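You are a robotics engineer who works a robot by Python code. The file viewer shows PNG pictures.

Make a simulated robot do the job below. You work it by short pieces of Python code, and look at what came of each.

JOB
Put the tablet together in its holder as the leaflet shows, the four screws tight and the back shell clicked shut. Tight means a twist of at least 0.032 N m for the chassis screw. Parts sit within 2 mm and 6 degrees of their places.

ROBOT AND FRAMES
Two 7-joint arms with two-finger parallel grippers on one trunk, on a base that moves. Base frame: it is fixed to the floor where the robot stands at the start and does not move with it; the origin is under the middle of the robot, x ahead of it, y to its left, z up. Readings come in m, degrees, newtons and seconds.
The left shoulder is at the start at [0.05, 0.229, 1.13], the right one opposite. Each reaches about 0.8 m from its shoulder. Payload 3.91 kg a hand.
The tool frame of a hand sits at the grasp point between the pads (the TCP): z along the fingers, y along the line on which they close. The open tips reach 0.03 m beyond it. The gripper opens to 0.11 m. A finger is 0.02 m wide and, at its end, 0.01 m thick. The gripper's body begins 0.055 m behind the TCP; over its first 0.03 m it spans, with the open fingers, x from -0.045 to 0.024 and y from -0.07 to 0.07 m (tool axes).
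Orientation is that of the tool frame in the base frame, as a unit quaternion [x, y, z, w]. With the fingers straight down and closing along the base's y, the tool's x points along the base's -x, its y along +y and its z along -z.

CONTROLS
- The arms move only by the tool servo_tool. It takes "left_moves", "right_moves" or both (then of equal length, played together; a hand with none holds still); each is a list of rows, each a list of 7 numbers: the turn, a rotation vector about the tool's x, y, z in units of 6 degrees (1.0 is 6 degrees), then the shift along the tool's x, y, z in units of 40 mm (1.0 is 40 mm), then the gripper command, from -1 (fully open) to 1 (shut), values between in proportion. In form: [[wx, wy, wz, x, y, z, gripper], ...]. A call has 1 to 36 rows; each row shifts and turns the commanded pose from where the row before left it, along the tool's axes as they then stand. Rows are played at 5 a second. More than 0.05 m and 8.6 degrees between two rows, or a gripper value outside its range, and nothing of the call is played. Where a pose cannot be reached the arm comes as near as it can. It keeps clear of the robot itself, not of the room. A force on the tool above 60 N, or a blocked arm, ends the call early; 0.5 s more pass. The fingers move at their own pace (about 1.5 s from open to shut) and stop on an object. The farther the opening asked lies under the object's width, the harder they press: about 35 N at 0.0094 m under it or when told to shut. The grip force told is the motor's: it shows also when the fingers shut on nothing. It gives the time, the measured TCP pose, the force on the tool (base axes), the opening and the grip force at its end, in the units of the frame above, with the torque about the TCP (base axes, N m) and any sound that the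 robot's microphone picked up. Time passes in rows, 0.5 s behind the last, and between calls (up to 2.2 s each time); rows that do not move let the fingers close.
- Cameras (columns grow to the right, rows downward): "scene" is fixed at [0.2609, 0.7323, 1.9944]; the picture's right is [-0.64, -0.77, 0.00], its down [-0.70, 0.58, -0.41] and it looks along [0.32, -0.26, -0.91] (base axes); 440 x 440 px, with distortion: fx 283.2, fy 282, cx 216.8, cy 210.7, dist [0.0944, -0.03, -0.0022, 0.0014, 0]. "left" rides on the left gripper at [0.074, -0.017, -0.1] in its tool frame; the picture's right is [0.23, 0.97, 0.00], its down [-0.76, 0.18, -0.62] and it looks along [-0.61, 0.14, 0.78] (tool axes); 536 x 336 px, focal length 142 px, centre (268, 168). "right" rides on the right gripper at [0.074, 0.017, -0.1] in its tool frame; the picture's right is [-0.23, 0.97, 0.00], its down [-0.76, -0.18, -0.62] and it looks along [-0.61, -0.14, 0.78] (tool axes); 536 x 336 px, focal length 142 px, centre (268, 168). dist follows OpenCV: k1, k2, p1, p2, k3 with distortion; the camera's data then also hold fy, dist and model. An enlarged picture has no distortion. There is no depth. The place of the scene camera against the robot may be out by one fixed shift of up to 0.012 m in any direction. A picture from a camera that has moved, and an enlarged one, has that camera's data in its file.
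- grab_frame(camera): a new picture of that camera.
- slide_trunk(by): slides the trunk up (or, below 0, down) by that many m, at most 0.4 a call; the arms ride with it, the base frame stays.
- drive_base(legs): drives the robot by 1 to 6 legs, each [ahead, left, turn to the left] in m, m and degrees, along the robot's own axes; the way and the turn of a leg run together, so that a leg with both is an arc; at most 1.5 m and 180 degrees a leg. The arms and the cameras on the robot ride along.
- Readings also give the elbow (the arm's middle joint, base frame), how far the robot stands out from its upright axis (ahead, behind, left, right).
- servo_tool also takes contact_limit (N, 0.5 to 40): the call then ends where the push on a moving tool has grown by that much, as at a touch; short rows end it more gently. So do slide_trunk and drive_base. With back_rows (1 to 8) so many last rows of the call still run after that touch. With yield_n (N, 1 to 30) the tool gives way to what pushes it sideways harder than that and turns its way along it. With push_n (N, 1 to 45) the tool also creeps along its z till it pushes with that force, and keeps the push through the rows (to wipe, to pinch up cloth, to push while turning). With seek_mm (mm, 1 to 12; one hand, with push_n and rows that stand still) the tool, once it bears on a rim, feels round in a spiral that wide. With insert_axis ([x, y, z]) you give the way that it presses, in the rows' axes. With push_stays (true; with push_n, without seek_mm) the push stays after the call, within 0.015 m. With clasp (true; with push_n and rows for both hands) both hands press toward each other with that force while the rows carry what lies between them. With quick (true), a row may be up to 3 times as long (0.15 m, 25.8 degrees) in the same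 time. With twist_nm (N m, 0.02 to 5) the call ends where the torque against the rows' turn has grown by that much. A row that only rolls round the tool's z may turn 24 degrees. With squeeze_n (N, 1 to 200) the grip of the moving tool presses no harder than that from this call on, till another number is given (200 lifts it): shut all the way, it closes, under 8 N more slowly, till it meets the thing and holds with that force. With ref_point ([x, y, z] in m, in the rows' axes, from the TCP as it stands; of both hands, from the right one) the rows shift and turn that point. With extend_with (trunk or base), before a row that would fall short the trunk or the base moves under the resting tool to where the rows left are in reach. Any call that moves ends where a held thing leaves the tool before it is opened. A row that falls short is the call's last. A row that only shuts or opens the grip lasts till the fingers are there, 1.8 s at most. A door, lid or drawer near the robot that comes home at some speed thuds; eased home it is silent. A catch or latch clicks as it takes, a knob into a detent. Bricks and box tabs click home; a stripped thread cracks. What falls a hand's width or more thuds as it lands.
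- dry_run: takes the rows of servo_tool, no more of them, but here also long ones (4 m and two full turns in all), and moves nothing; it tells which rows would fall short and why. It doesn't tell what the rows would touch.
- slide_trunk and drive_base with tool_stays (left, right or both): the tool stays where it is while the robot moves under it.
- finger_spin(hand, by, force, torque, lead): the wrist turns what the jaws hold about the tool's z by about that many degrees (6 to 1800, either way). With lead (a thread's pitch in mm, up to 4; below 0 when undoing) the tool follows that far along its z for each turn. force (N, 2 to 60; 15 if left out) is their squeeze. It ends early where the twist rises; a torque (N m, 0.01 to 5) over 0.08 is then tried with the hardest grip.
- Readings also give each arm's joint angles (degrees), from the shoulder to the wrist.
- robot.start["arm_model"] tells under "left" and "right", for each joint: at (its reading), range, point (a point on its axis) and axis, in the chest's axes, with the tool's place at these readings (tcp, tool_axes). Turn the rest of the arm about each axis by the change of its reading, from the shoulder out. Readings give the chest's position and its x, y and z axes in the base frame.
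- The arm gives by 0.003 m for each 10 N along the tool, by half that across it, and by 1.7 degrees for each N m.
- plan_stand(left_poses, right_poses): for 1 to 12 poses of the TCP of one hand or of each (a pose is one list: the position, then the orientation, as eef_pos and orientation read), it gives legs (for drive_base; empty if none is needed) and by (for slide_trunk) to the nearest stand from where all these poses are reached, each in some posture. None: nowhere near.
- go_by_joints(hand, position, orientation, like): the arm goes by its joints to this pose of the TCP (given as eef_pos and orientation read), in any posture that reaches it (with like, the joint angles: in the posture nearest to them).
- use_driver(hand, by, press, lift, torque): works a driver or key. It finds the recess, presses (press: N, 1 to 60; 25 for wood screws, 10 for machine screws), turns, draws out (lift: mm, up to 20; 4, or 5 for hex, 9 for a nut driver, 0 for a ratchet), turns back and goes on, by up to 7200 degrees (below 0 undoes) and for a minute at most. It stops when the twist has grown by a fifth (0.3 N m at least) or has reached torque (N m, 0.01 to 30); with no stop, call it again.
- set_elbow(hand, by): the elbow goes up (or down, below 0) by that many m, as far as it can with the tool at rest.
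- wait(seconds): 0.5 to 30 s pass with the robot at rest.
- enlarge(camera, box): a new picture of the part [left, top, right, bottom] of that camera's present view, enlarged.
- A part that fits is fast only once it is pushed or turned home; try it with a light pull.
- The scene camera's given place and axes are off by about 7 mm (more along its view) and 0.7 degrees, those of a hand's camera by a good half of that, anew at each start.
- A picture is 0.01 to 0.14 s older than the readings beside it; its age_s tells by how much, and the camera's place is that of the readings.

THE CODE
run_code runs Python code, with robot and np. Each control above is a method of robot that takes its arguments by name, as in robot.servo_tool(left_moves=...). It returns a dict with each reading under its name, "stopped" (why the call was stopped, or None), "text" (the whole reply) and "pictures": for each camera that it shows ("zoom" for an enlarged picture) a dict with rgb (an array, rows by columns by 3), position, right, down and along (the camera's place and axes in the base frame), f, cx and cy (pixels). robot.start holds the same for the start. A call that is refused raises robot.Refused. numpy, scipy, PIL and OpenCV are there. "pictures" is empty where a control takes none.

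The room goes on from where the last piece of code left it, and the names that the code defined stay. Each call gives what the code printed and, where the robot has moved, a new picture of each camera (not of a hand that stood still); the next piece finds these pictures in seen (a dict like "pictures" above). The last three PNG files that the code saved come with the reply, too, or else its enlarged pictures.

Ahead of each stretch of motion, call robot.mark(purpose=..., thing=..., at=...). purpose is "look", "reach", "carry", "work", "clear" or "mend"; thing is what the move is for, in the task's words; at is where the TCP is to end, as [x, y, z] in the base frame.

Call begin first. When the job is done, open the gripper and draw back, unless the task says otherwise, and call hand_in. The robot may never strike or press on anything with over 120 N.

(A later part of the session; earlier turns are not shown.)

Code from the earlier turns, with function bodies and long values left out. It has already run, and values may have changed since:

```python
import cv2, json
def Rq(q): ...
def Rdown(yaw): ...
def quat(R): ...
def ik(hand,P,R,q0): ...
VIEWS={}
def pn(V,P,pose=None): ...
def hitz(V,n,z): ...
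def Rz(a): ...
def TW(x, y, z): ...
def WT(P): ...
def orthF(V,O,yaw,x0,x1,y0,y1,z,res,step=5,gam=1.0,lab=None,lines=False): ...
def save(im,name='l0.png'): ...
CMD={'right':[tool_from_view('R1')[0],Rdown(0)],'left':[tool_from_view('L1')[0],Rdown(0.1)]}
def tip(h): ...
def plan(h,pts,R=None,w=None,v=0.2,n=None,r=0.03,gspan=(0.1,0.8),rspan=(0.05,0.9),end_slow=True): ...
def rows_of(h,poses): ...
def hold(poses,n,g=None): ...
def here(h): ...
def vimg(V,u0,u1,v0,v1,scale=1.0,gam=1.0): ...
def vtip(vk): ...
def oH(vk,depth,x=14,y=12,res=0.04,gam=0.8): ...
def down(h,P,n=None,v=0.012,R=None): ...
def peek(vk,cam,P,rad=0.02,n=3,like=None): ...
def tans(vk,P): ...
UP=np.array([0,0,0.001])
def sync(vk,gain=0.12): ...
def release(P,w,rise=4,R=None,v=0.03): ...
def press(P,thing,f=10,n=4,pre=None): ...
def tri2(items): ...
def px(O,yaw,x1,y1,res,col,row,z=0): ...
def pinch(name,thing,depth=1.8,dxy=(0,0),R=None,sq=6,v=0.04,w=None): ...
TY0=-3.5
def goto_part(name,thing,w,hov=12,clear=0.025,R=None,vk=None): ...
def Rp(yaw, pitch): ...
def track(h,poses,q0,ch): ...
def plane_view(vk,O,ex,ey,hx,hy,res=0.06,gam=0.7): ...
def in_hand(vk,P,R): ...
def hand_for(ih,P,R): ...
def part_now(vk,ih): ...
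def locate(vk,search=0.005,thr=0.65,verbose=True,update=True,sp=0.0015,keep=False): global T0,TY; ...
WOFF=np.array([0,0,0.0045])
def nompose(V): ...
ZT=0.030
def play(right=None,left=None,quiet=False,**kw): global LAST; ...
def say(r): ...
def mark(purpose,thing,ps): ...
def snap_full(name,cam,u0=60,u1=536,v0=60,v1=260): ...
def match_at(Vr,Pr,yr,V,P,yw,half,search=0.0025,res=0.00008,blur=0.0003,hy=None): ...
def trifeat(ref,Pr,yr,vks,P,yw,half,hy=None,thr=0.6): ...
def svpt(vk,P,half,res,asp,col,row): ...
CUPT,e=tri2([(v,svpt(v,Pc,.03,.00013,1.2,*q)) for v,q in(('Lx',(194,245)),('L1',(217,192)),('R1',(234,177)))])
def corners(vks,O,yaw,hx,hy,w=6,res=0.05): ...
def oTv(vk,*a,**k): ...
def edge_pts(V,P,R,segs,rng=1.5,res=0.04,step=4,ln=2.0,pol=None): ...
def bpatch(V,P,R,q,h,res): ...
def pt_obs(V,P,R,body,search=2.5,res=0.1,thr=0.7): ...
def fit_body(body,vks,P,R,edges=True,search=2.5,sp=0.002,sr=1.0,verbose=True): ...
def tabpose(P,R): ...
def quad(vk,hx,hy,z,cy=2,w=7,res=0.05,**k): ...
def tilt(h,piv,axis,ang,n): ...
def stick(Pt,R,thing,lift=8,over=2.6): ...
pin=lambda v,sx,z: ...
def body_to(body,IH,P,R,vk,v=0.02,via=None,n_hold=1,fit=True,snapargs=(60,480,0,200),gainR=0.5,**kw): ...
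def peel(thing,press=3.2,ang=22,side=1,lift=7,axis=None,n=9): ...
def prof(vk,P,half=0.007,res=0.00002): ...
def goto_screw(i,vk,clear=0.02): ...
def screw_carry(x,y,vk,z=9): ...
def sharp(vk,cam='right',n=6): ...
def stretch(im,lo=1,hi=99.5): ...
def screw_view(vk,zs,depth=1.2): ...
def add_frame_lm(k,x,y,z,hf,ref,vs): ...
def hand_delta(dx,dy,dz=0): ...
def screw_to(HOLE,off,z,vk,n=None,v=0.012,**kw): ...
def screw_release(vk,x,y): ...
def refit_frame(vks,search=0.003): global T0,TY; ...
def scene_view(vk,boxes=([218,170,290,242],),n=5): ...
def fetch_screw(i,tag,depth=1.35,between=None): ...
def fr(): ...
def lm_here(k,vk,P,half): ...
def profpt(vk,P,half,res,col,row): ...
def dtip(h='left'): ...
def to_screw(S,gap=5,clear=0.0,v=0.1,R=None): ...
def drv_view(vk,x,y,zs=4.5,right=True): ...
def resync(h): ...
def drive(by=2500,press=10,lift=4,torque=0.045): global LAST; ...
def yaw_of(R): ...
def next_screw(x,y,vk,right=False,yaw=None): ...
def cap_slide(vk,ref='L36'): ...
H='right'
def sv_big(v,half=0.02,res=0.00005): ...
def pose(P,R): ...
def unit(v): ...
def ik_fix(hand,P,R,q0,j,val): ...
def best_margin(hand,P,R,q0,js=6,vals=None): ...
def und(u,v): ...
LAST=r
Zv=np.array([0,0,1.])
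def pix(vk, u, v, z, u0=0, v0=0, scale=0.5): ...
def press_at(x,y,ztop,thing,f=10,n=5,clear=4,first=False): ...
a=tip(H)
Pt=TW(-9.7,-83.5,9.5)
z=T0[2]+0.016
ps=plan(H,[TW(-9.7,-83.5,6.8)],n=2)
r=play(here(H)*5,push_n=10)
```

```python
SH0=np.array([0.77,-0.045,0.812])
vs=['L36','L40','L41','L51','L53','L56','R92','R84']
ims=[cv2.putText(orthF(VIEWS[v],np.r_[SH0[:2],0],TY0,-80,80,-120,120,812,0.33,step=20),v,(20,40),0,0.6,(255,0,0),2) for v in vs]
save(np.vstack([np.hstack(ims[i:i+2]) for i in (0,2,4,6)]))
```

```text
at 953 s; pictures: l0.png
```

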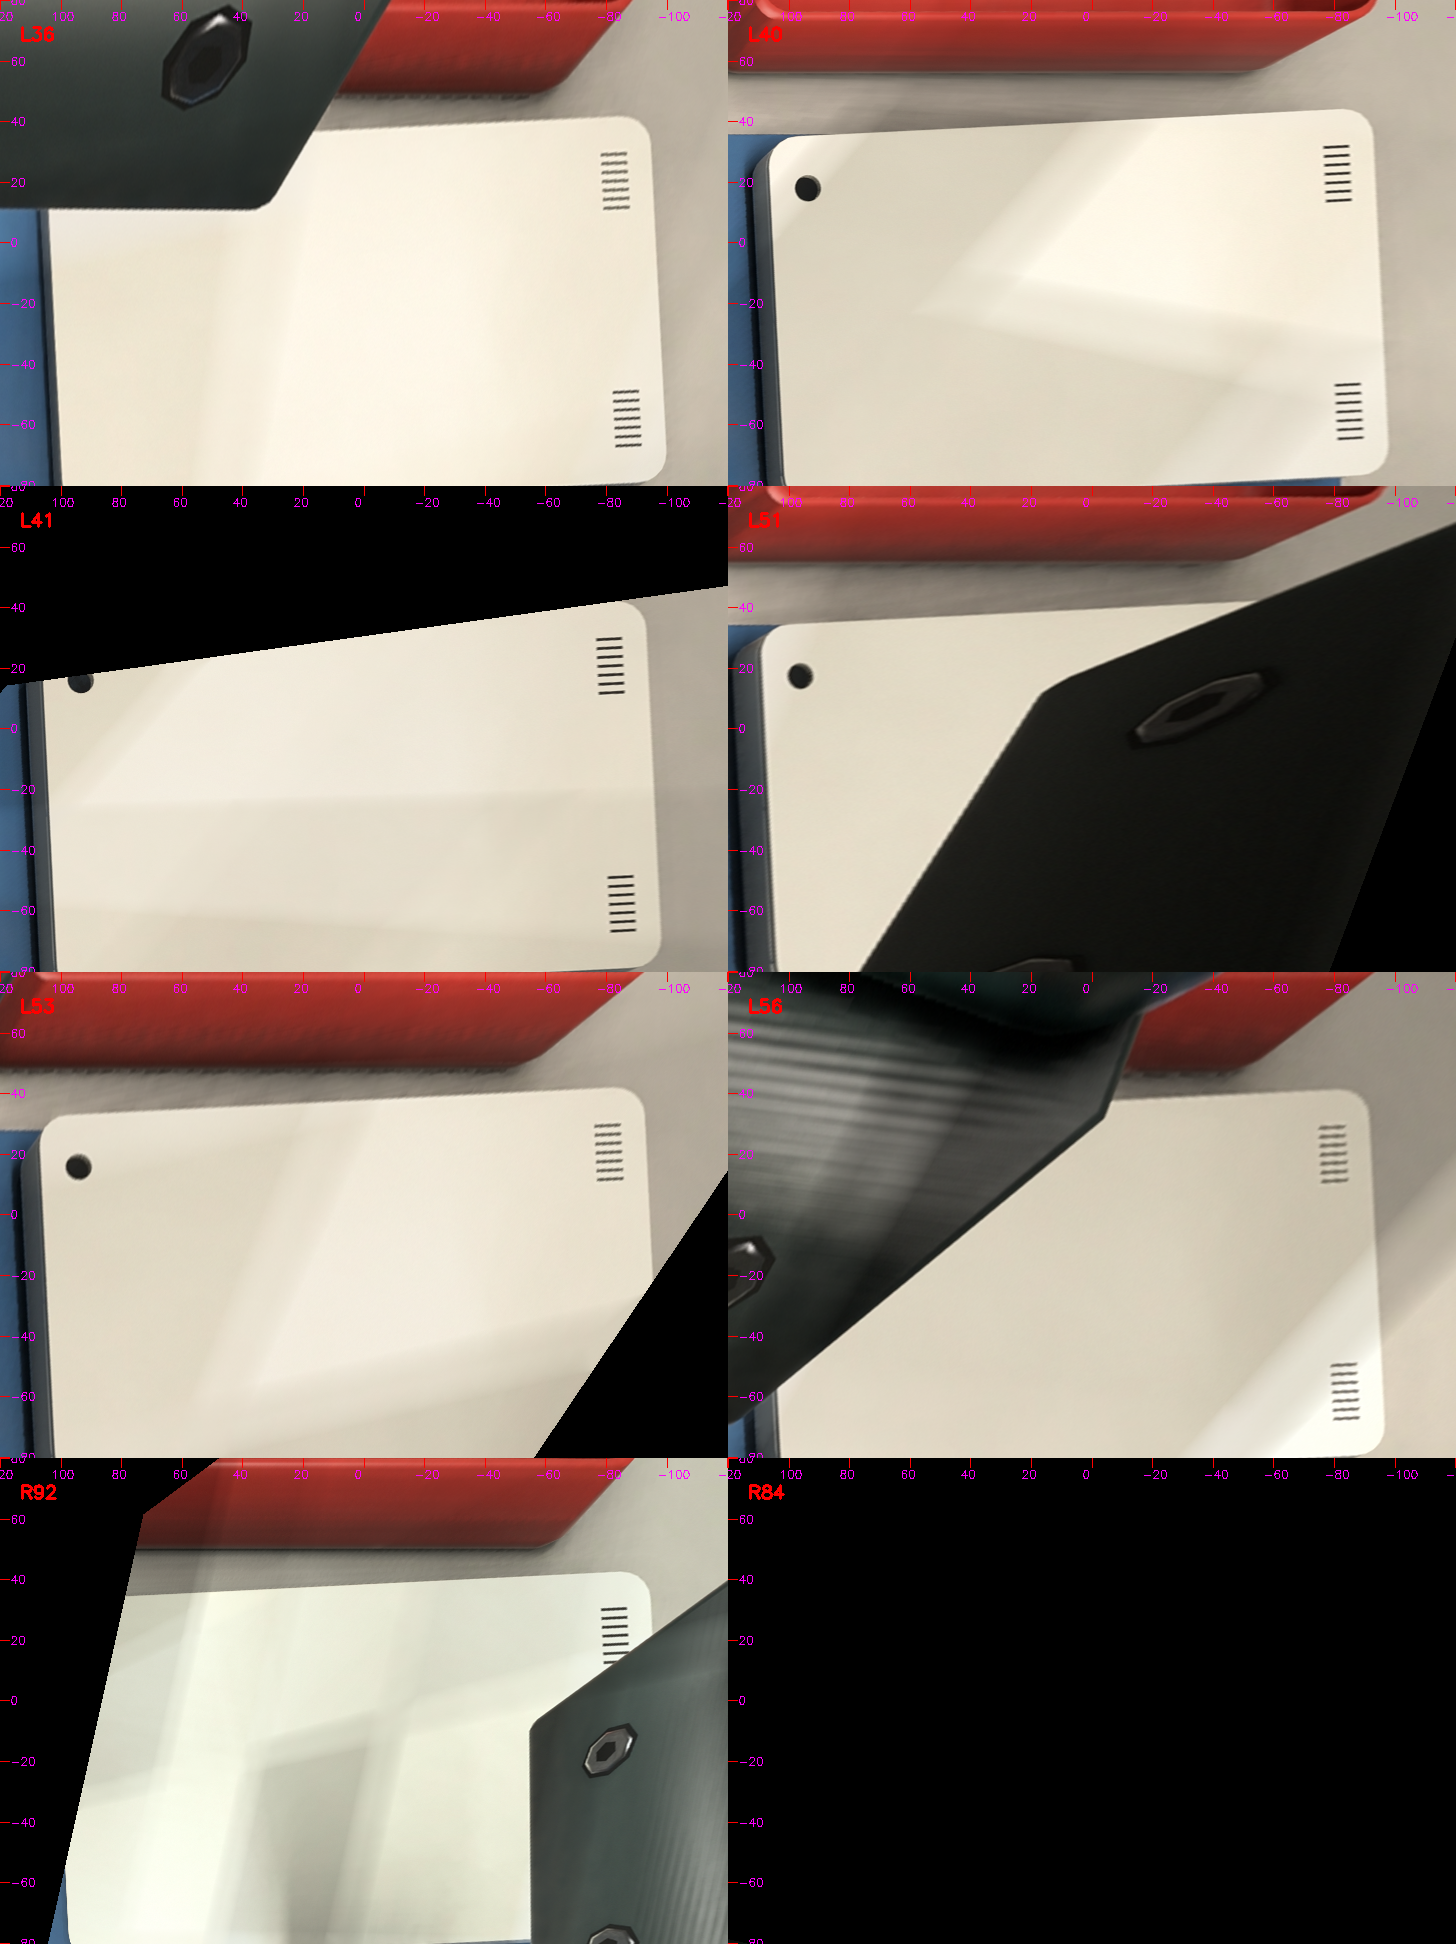

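```python
O=np.r_[SH0[:2],0]
def pw(x,y,z=812): return O+Rz(TY0)@np.array([x,y,z])/1000
def tri_feat(ref,Pr,vks,half,hy=None):
    # search the height along the reference ray, then triangulate
    n=pn(VIEWS[ref],Pr); best=None
    for z in np.arange(0.803,0.814,0.002):
        P=hitz(VIEWS[ref],n,z); X,e,v=trifeat(ref,P,TY0,vks,P,TY0,half,hy=hy)
        if len(v)>=3 and (best is None or (len(v),-np.mean(e))>(len(best[2]),-np.mean(best[1]))): best=(X,e,v)
    return best
vs=['L40','L41','L51','L53','L56','L36','R59','R60','R70','R87','R88','R92','R93','R98','R99','L50']
F3={}
for nm,(x,y),hf,hy in (('hole',(17.6,93.6),0.007,None),('gF',(22.5,-81),0.012,0.007),('gN',(-55.8,-85),0.012,0.007)):
    b=tri_feat('L40',pw(x,y),vs,hf,hy); F3[nm]=b[0]; print(nm,(b[0]*1000).round(2),b[1],b[2])
```

```text
hole [795.7   43.81 807.67] [0.12, 0.11, 0.23, 0.12, 0.16, 0.04, 0.41, 0.37, 0.21] ['L40', 'L51', 'L53', 'R59', 'R60', 'R70', 'R98', 'R99', 'L50']
gF [ 789.93 -134.38  807.46] [0.18, 0.17, 0.23, 0.08, 0.17, 0.29, 0.2, 0.13, 0.13, 0.18, 0.13] ['L40', 'L41', 'L53', 'L56', 'L36', 'R59', 'R60', 'R70', 'R92', 'R93', 'L50']
gN [ 709.84 -133.56  807.65] [0.07, 0.01, 0.07, 0.13, 0.06, 0.07] ['L40', 'L41', 'L56', 'L36', 'R87', 'R88']
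at 953 s; pictures: none, as the robot has not moved
```

```python
YB=-0.75; OB=np.array([0.7505,-0.0475,0.8076])
save(corners(['L40','L41','R59','R87','R92'],OB,YB,56,98,w=9,res=0.055))
def qf(v): return quad(v,56,98,1.72,cy=2,w=9,res=0.055)
save(np.vstack([qf(v) for v in ('L36','L47','L56','R84')]),'l1.png')
```

```text
at 953 s; pictures: l0.png, l1.png
```

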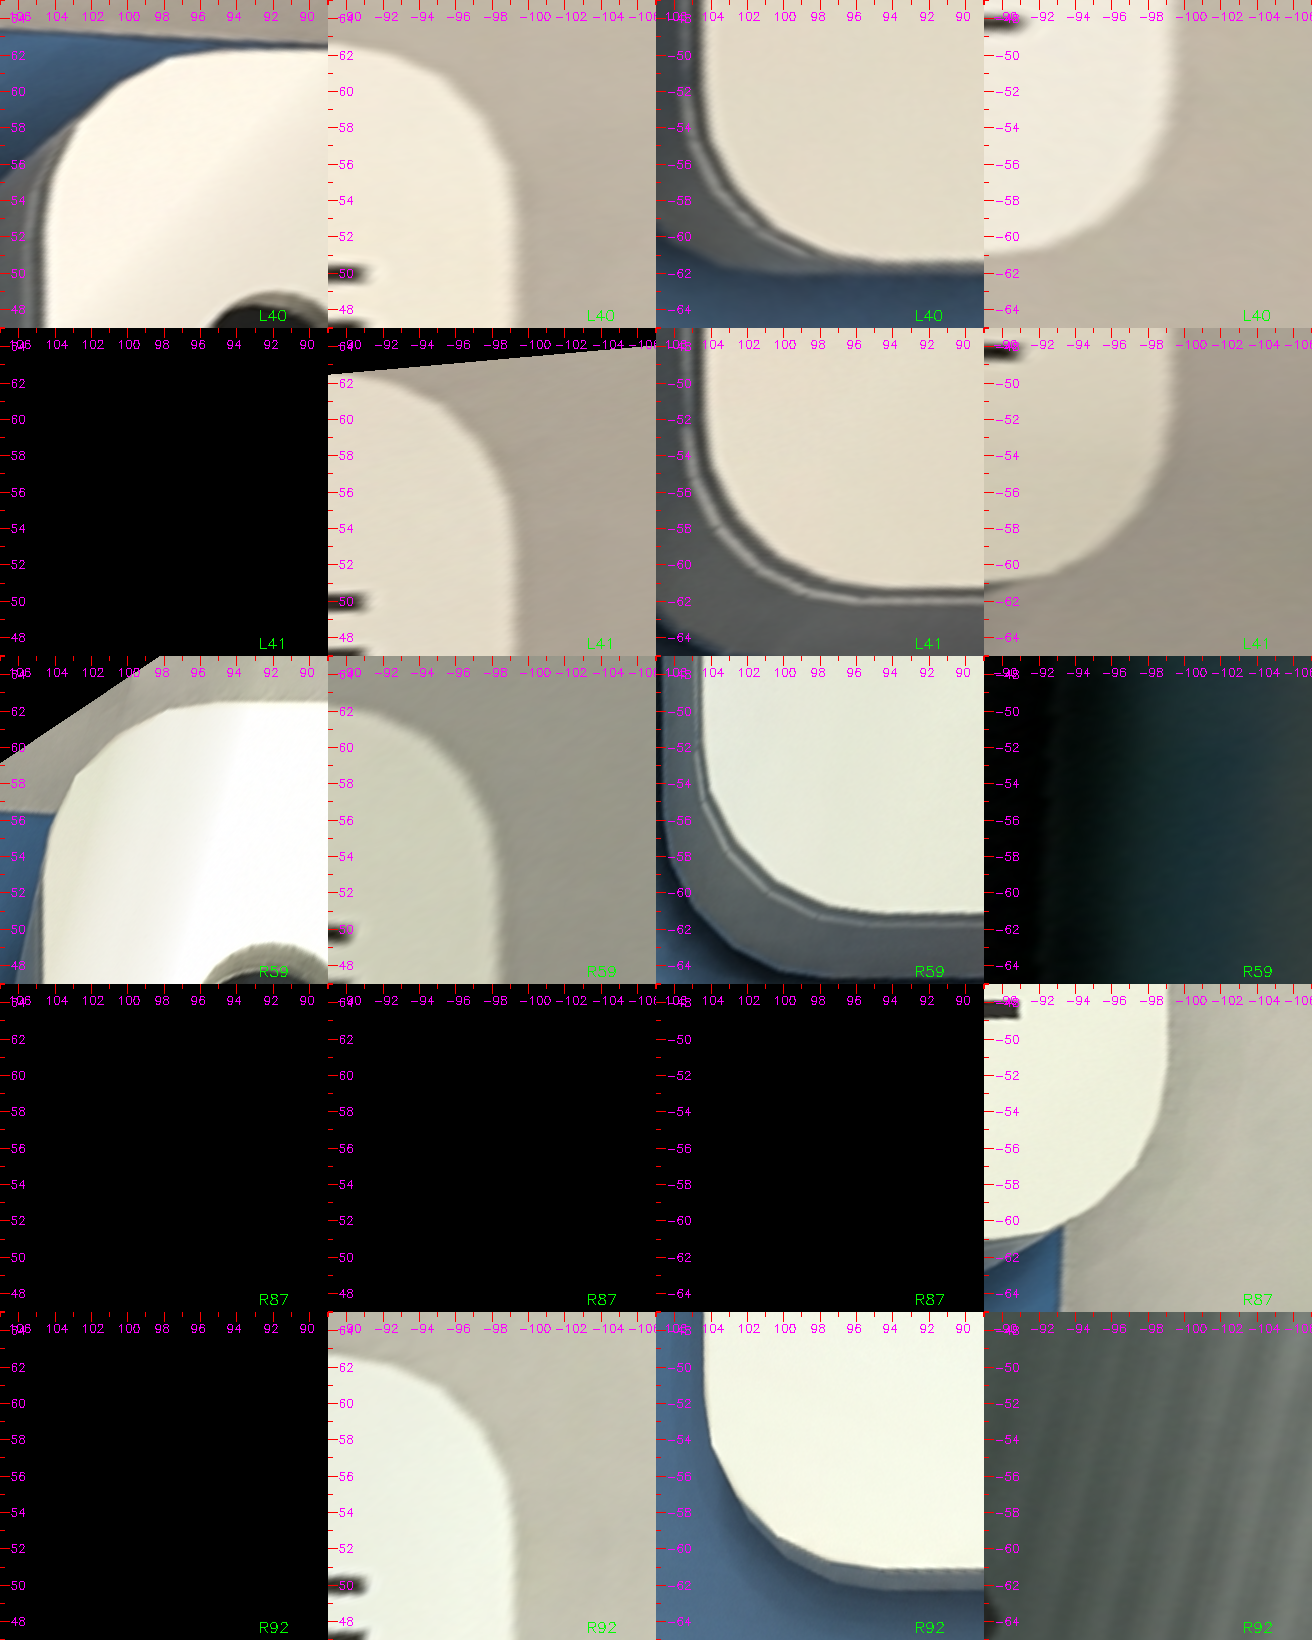

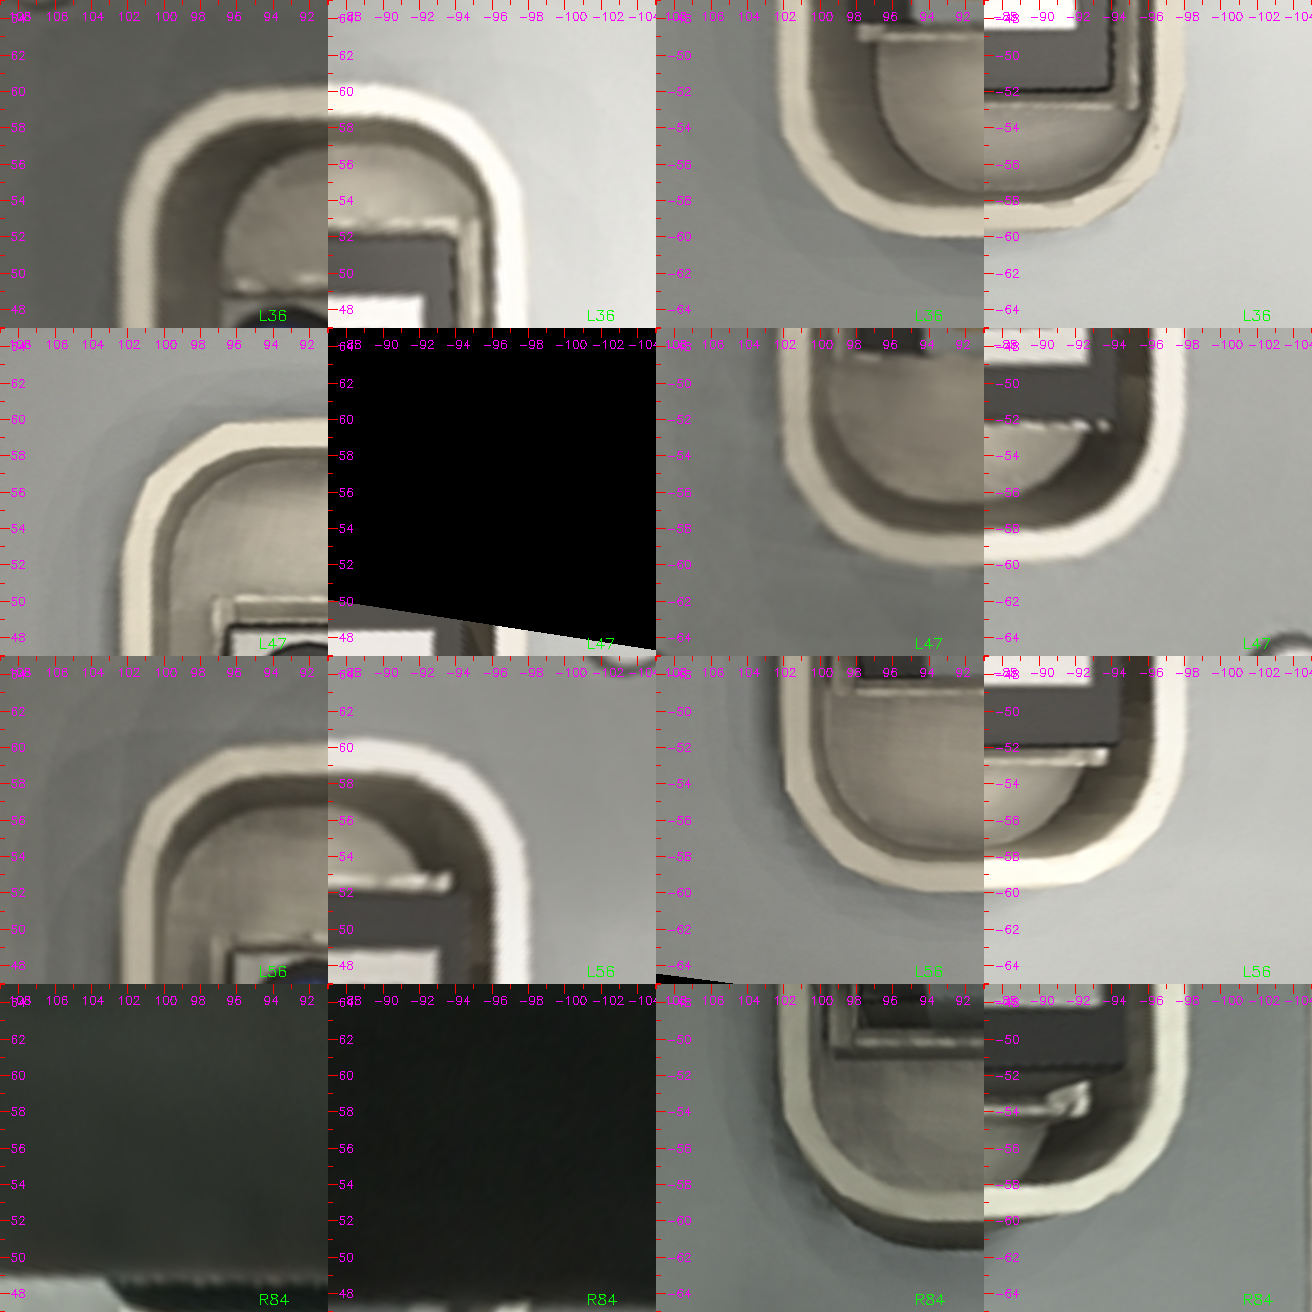

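```python
SHC=OB+Rz(YB)@np.array([0.00065,0.0026,0]); print(SHC)
def pose(P,R): return [float(x) for x in (*(P-R[:,2]*ZT+WOFF),*quat(R))]
PL=[(np.r_[CUPT[:2],0.8115],Rdown(TY0)),(SHC+17.1*UP,Rdown(YB)),(SHC+45*UP,Rdown(YB)),(TW(0,2,23),Rdown(TY))]
print(robot.plan_stand(left_poses=[pose(*p) for p in PL])['text'])
qL=np.array(LAST['left_joint angles']); print(qL,LAST['chest position'],LAST['trunk travel left (down, up)'])
for chx,chy,chz in ((0.21,0.0,1.228),(0.24,0.0,1.228),(0.24,0.0,1.133),(0.21,0.0,1.133),(0.21,-0.03,1.133),(0.21,-0.05,1.228)):
    out=[]
    for P,R in PL:
        q_,e=ik('left',P-R[:,2]*ZT+WOFF-np.array([chx,chy,chz]),R,qL); out.append((round(e,1),round(q_[3])))
    print(chx,chy,chz,out)
e2=Rz(YB)
save(np.vstack([stretch(plane_view(v,SHC-e2[:,0]*0.06185,Zv,e2[:,1],12,108,0.14,gam=0.6)) for v in ('R79','R81','R59','R87','L41')]))
```

```text
[ 0.75118398 -0.04490873  0.8076    ]
legs: [[0.075, -0.225, 0.0]]
by: -0.2
[ 69.3  75.7 -78.8 121.2  81.2 -85.   42.1] [0.2095, 0.2549, 1.2275] [-0.448, 0.055]
0.21 0.0 1.228 [(np.float64(0.0), 14), (np.float64(0.0), 38), (np.float64(0.0), 43), (np.float64(0.0), 117)]
0.24 0.0 1.228 [(np.float64(0.0), 39), (np.float64(0.0), 52), (np.float64(0.0), 56), (np.float64(0.0), 123)]
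0.24 0.0 1.133 [(np.float64(0.0), 52), (np.float64(0.0), 62), (np.float64(0.0), 64), (np.float64(0.0), 131)]
0.21 0.0 1.133 [(np.float64(0.0), 40), (np.float64(0.0), 51), (np.float64(0.0), 52), (np.float64(0.0), 125)]
0.21 -0.03 1.133 [(np.float64(0.0), 22), (np.float64(0.0), 57), (np.float64(0.0), 59), (np.float64(0.0), 125)]
0.21 -0.05 1.228 [(np.float64(22.5), 8), (np.float64(0.0), 51), (np.float64(0.0), 55), (np.float64(0.0), 116)]
at 953 s; pictures: scene, l0.png
```

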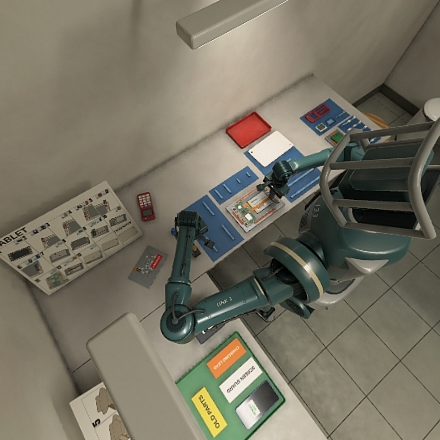

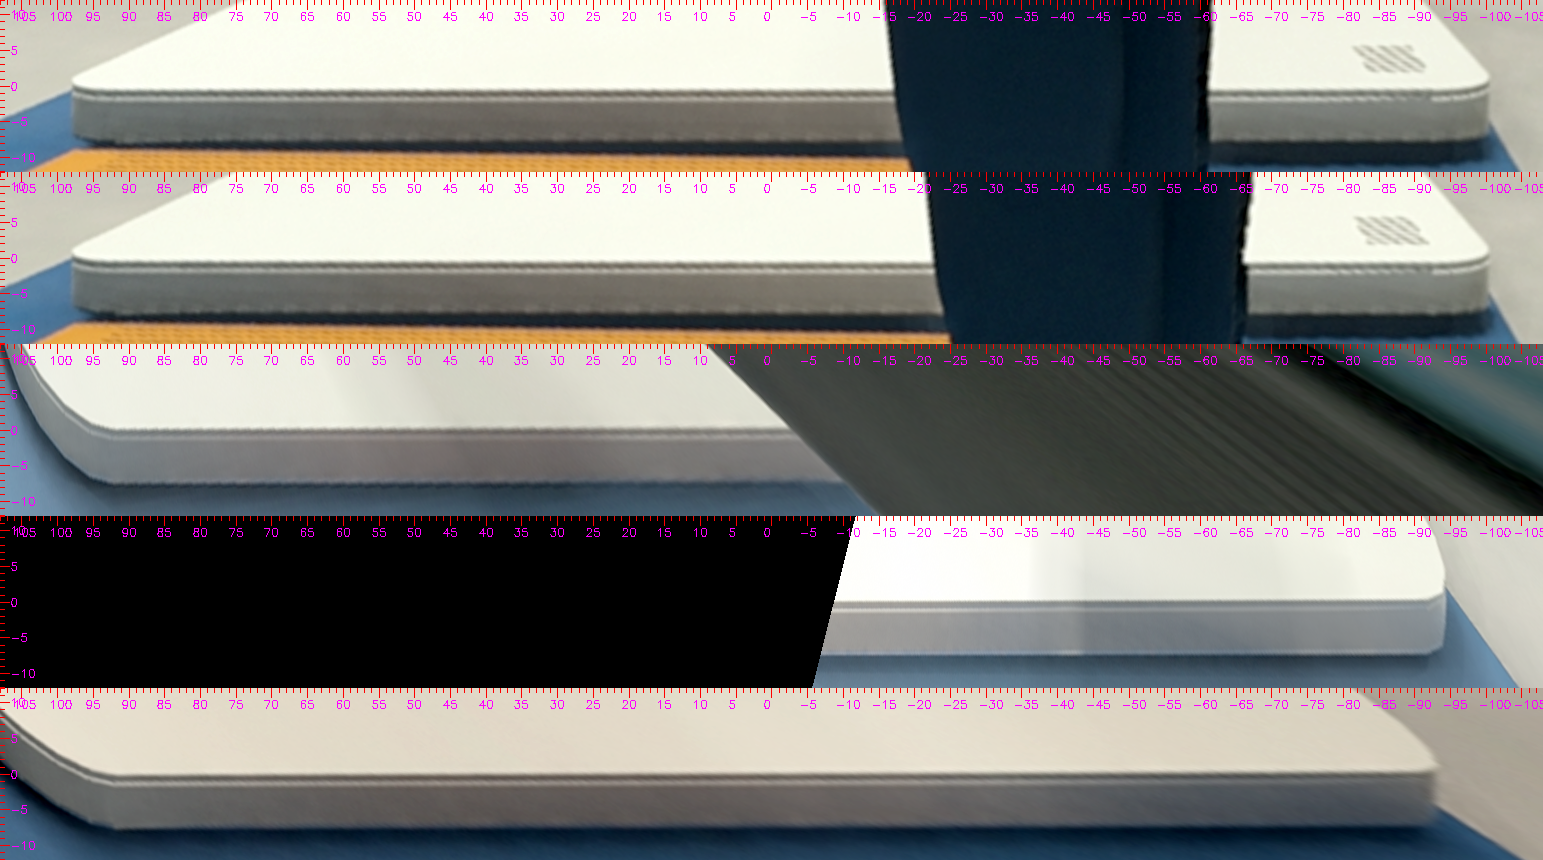

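```python
a=vimg(VIEWS['R96'],0,240,0,230,0.5); b=vimg(VIEWS['R99'],0,240,0,230,0.5)
print(a.shape); save(np.hstack([a,b]))
```

```text
(688, 718, 3)
at 953 s; pictures: l0.png
```

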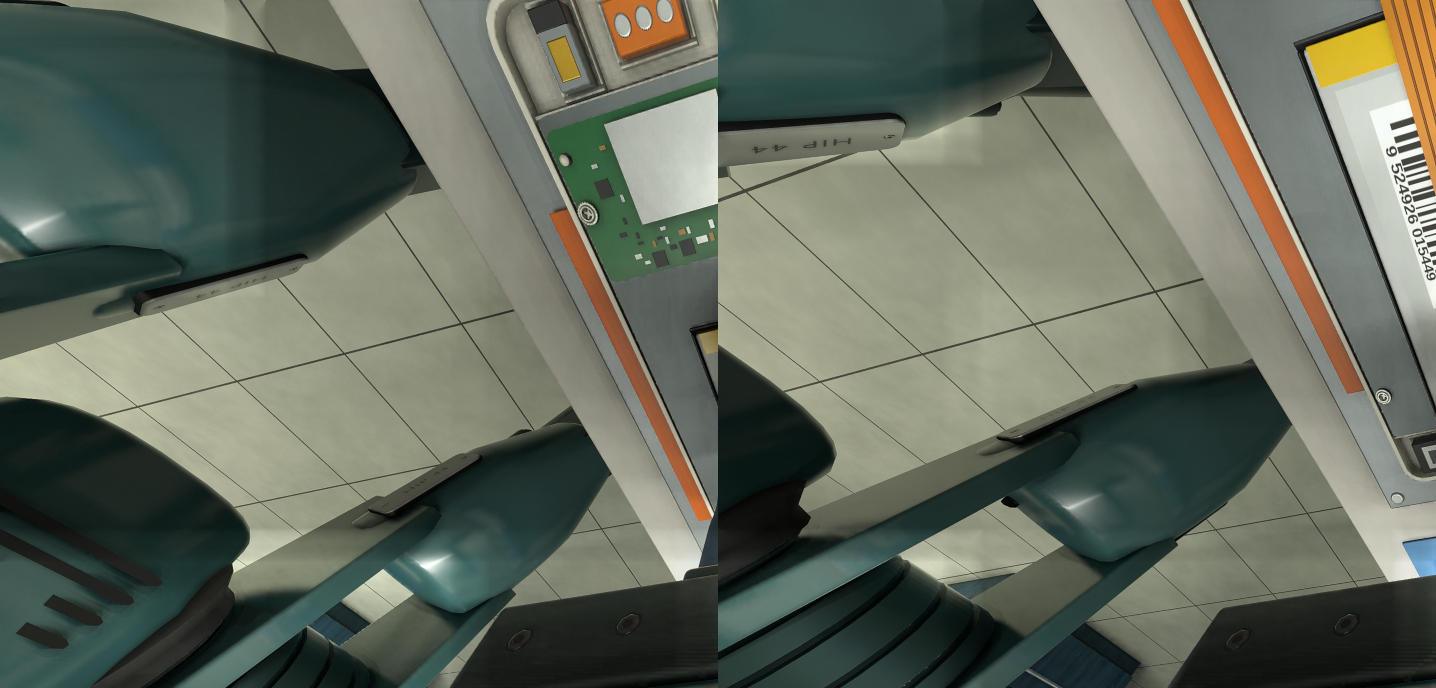

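```python
for nm,a_,b_ in (('bracket',(438,513),(360,438)),('pelvis',(248,540),(117,455)),('knee',(460,611),(1112-718,560))):
    X,e=tri2([('R96',pix('R96',*a_,0.5)),('R99',pix('R99',*b_,0.5))]); print(nm,X.round(3),e)
print('table edge',pix('R99',1035-718,0,0.7945).round(3),pix('R99',1385-718,580,0.7945).round(3))
```

```text
bracket [0.265 0.17  0.716] [0.5, 0.46]
pelvis [0.193 0.207 0.763] [0.24, 0.23]
knee [0.222 0.086 0.734] [0.14, 0.12]
table edge [0.468 0.288 0.794] [0.453 0.07  0.794]
at 953 s; pictures: none, as the robot has not moved
```

```python
sync('R99',0.1); CMD['right'][0]=CMD['right'][0]-4.5*UP
snap_full('L62','left',0,536,0,230); locate('L62',update=False); sync('L62',0.3)
a=tip('right'); pr=plan('right',[[a[0],a[1],0.85],[0.485,0.13,0.85]],R=Rdown(TY0+8),n=24,r=0.02,rspan=(0.15,1.0),w=0.02,gspan=(0.4,0.9))
b=tip('left'); pl=plan('left',[[CUPT[0],CUPT[1],b[2]],[CUPT[0],CUPT[1],0.838]],R=Rdown(TY0),n=24,r=0.05,w=0.028,gspan=(0.3,0.8))
pr=hold(pr,1); pl=hold(pl,1)
d=robot.dry_run(right_moves=rows_of('right',pr),left_moves=rows_of('left',pl)); print(d['text']); assert 'every row' in d['text']
mark('reach','suction lifter',pl); r=play(pr,pl)
snap_full('R100','right',0,536,0,230); locate('R100'); sync('R100',0.3)
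snap_full('L63','left',0,536,0,230); locate('L63',update=False); sync('L63',0.3); print((tip('left')-CUPT)@Rz(TY0)*1000)
save(np.hstack([stretch(orthF(VIEWS['L63'],np.r_[CUPT[:2],0],TY0,-20,20,-20,20,z,0.08)) for z in (827.9,796)]))
save(stretch(oTv('R100',-66,66,-104,108,2.5,0.14,step=10)),'l1.png')
```

```text
sync right [ 0.19 -0.06 -0.87] [-0.02 -0.05  0.11]
L62 14 lm med 0.8 bad [] adj [-0.01 -0.    0.  ] [-0.1 -0.6 -1. ] frame 4 [0.05 0.12] 0.02 
sync left [ 0.93  1.5  -0.19] [ 0.05 -0.05 -0.05]
every row is in reach
right t 957.6 tip [485. 130. 850.] read-cmd [ 0.2 -0.6  0.3] [-0.1 -0.1 -0. ] F [-0.1, 1.0, -0.4] T [0.04, -0.01, 0.02] w 0.0193 gf 0.2
left t 957.6 tip [710.  594.1 838. ] read-cmd [-1.   1.7 -0.7] [ 0.2 -0.   0.3] F [-0.3, -0.4, -0.5] T [-0.01, 0.01, -0.02] w 0.0282 gf 0.2
R100 14 lm med 0.76 bad [] adj [ 0.05 -0.05 -0.03] [-0.1  0.5  0. ] frame 5 [-0.01  0.42] -0.07 updated
sync right [-0.16  0.18  1.24] [-0.05 -0.24 -0.13]
L63 3 lm med 0.56 bad ['mL2'] adj [-0.05  0.06 -0.  ] [-1.1 -0.8  1.7] frame 0 [0. 0.] 0.0 
sync left [-0.78  0.3   0.17] [ 0.12 -0.07  0.26]
[-0.79969507  0.24951143 10.32041863]
at 958 s; pictures: scene, right, left, l0.png, l1.png
```

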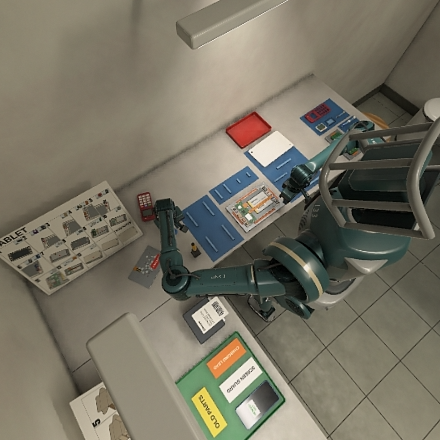

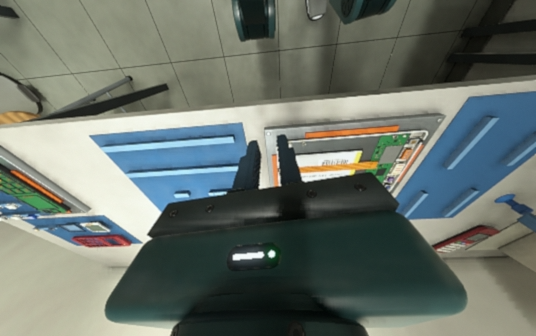

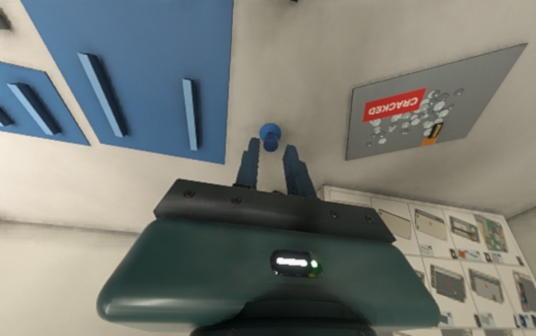

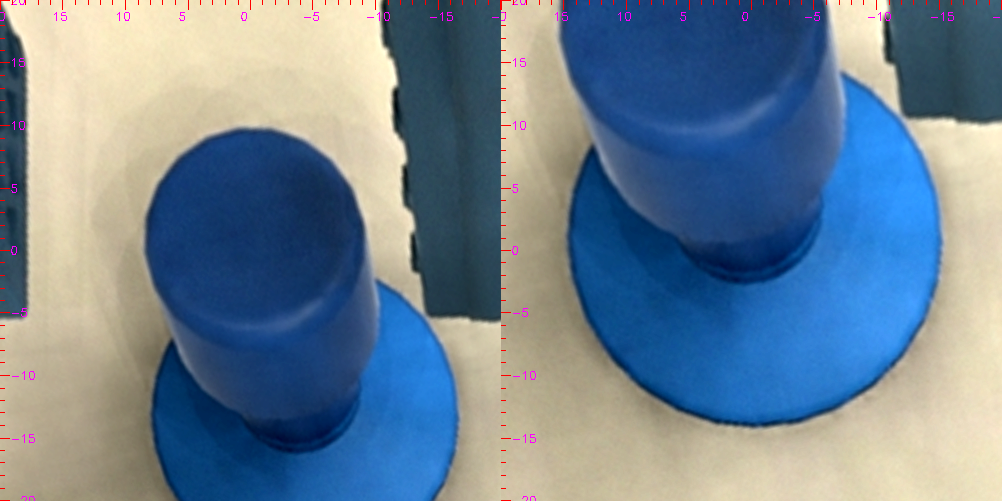

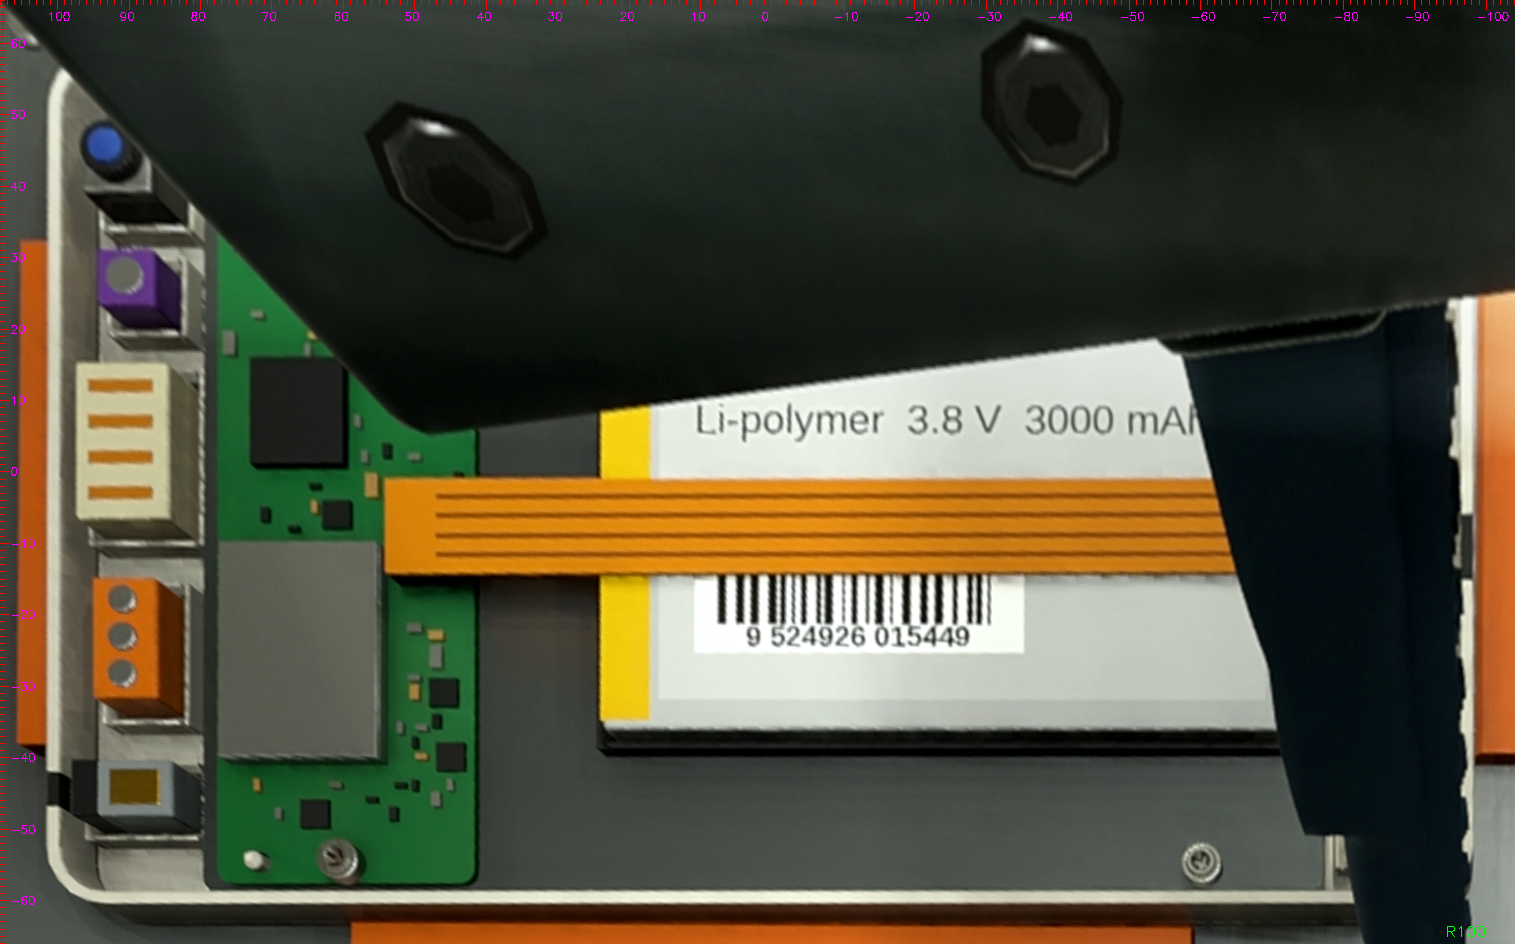

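```python
peek('Rx','right',TW(-54.65,-60.1,2),0.01,like='R100',n=8); peek('Ry','right',TW(-54.65,60.1,2),0.01,like='R100',n=8)
save(np.hstack([stretch(prof('Rx',TW(-54.65,-60.1,0.85),0.006,0.00002)),stretch(prof('Ry',TW(-54.65,60.1,1.65),0.006,0.00002))]))
for nm,x,y,z in (('NR',-54.65,-60.1,2.9),('FR',54.65,-60.1,2.9),('NL',-54.65,60.1,3.7),('FL',54.65,60.1,3.7)):
    ims=[]
    for v in ('R100','R98','R99','R84','R86','R89','R97','L61','L62','L56'):
        ims.append(stretch(oTv(v,x-4.5,x+4.5,y-4.5,y+4.5,z,0.06,step=0)))
    globals()['im_'+nm]=np.hstack(ims)
save(np.vstack([im_NR,im_FR,im_NL,im_FL]),'l1.png')
```

```text
at 958 s; pictures: l0.png, l1.png
```

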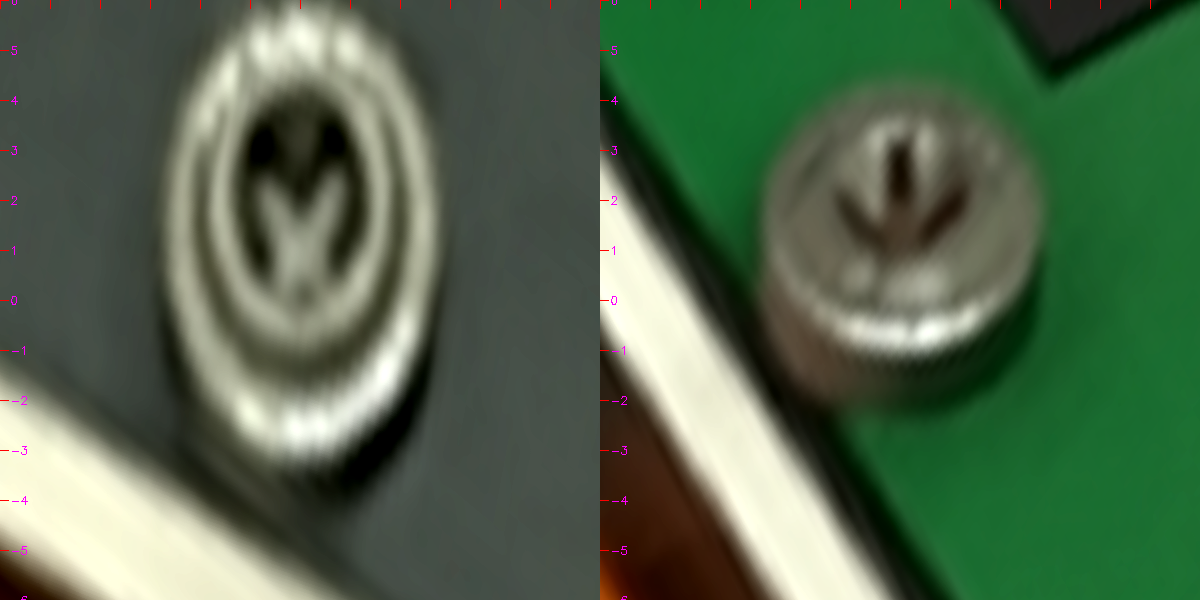

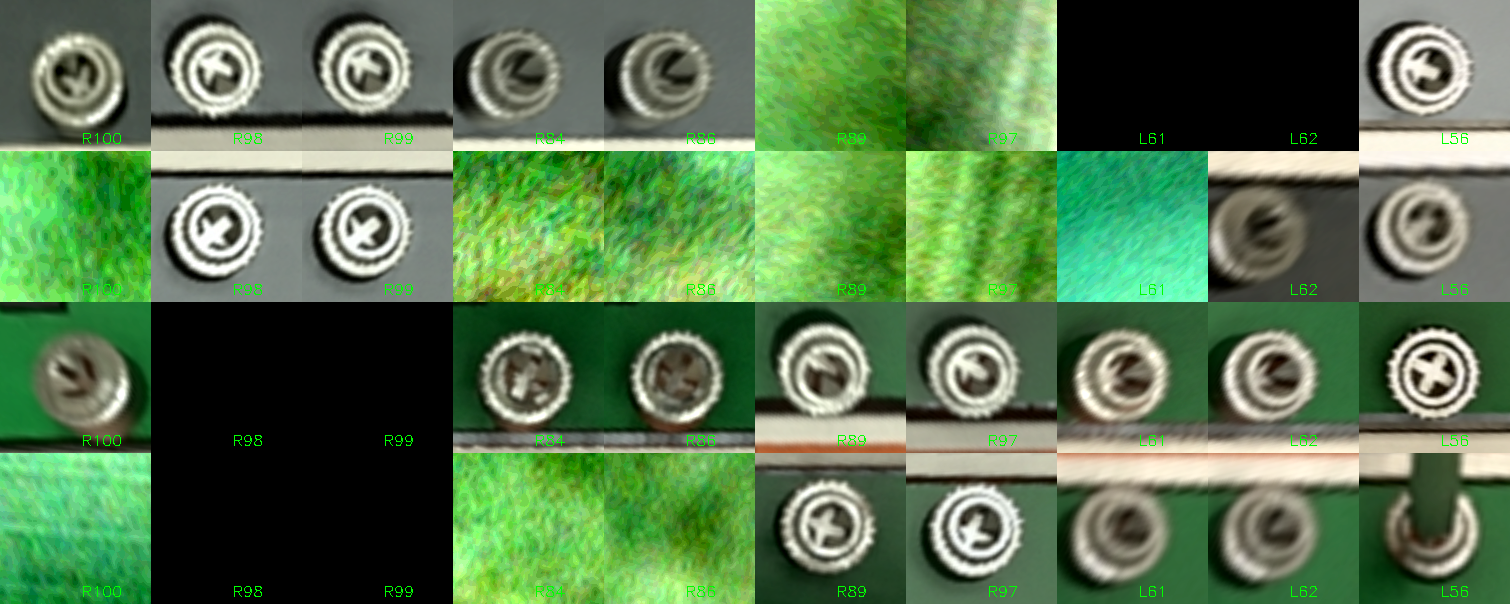

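```python
H='left'
CUPN=CUPT+Rz(TY0)@np.array([0.0010,-0.0004,0])
ps=hold(plan(H,[np.r_[CUPN[:2],0.830],np.r_[CUPN[:2],0.8115]],R=Rdown(TY0),n=5,r=0.003),1); mark('reach','suction lifter',ps); play(left=ps)
snap_full('L64','left',0,536,0,230); locate('L64',update=False); print((vtip('L64')[0]-CUPN)@Rz(TY0)*1000)
save(np.hstack([stretch(oH('L64',d,20,20,0.08)) for d in (16.4,-15.5)]))
```

```text
left t 958.9 tip [711.  593.7 811.5] read-cmd [-0.2 -1.3 -0.5] [ 0.1 -0.   0.3] F [0.1, 0.3, 0.3] T [-0.02, 0.02, -0.04] w 0.0282 gf 0.1
too few landmarks 2
[ -0.0299542   -0.35759345 -15.46588592]
at 959 s; pictures: scene, left, l0.png
```

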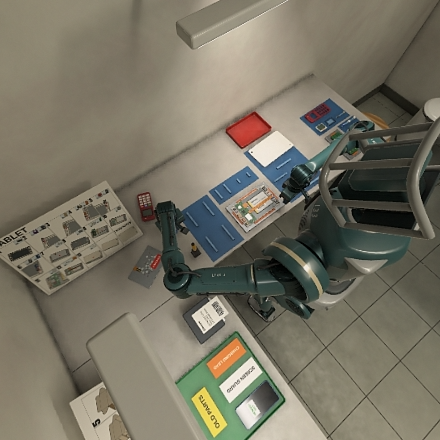

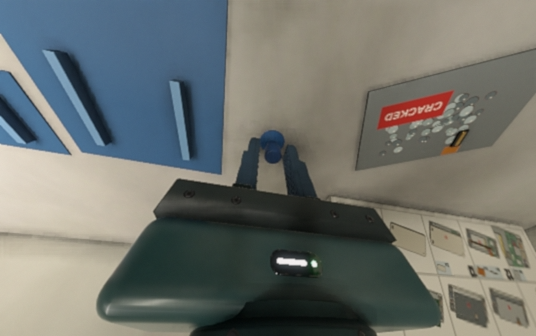

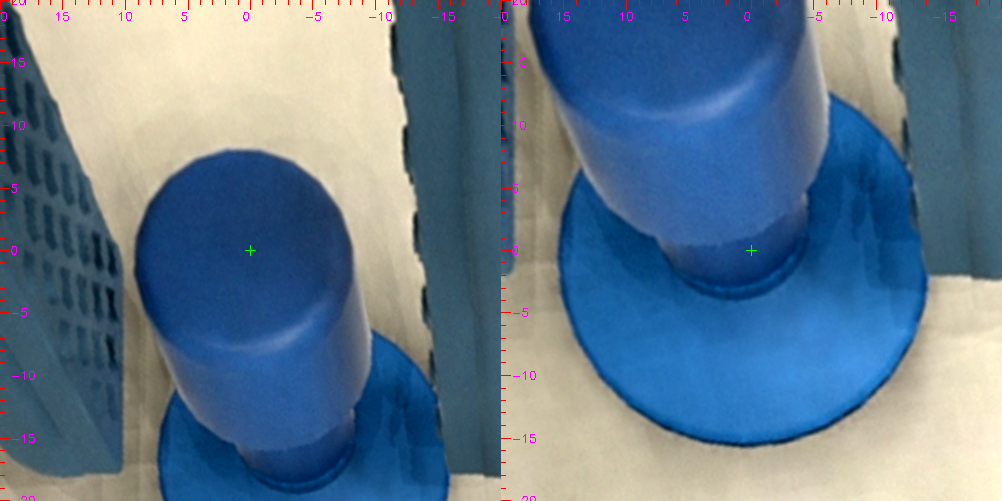

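```python
ps=hold(down(H,tip(H)+hand_delta(-0.2,0.4,-0.5),n=1),2,1.0); r=play(left=ps,squeeze_n=25)
assert 0.014<r['left_width']<0.019
CUP_GRIP=(np.array(r['left_eef_pos'])-WOFF,Rq(r['left_orientation']))
a=tip(H); ps=plan(H,[a+42*UP],v=0.08); mark('carry','suction lifter',ps); r=play(left=ps)
robot.mark(purpose='reach',thing='back shell (step 13)',at=(SHC+47.1*UP+WOFF).round(4).tolist())
b0=np.array(r['robot x, y, heading'])
r=robot.drive_base(legs=[[0.03,-0.25,0]]); LAST=r; say(r); print(r['robot x, y, heading'],r['chest position'])
for h in ('left','right'): resync(h); print(h,(tip(h)*1000).round(1),yaw_of(CMD[h][1]))
snap_full('R101','right',0,536,0,230); locate('R101'); sync('R101',0.5)
snap_full('L65','left',0,536,0,230); locate('L65'); sync('L65',0.5)
save(np.hstack([stretch(oH('L65',d,20,20,0.08)) for d in (16.4,-15.5)]))
save(vimg(VIEWS['R101'],0,536,0,230,0.5),'l1.png')
```

```text
left t 960.2 tip [710.8 594.1 811. ] read-cmd [ 1.  -0.8 -1.1] [ 0.1 -0.   0.3] F [-0.2, 1.3, -0.2] T [-0.02, 0.02, 0.02] w 0.0165 gf 22.4
left t 961.5 tip [710.8 594.1 853. ] read-cmd [ 0.9 -0.7  0.1] [ 0.1 -0.   0.3] F [-0.2, -0.1, -0.9] T [-0.01, -0.03, 0.01] w 0.0165 gf 21.8
[0.2377, 0.0, -0.1] [0.239, 0.0033, 1.2293]
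left [741.2 342.7 852.6] -3.322220772810388
right [ 513.5 -122.2  850.9] 4.242307142955808
R101 12 lm med 1.07 bad ['mM4'] adj [ 0.11 -0.14  0.09] [-0.3  1.8 -1.2] frame 3 [-0.22  0.12] 0.01 
sync right [ 0.31  0.32 -0.26] [ 0.13 -0.17  0.01]
L65 6 lm med 0.42 bad ['o1'] adj [ 0.    0.04 -0.08] [-0.4 -1.5 -0.5] frame 0 [0. 0.] 0.0 
sync left [ 0.52 -0.61  0.08] [ 0.01 -0.08 -0.14]
at 965 s; pictures: scene, right, left, l0.png, l1.png
```

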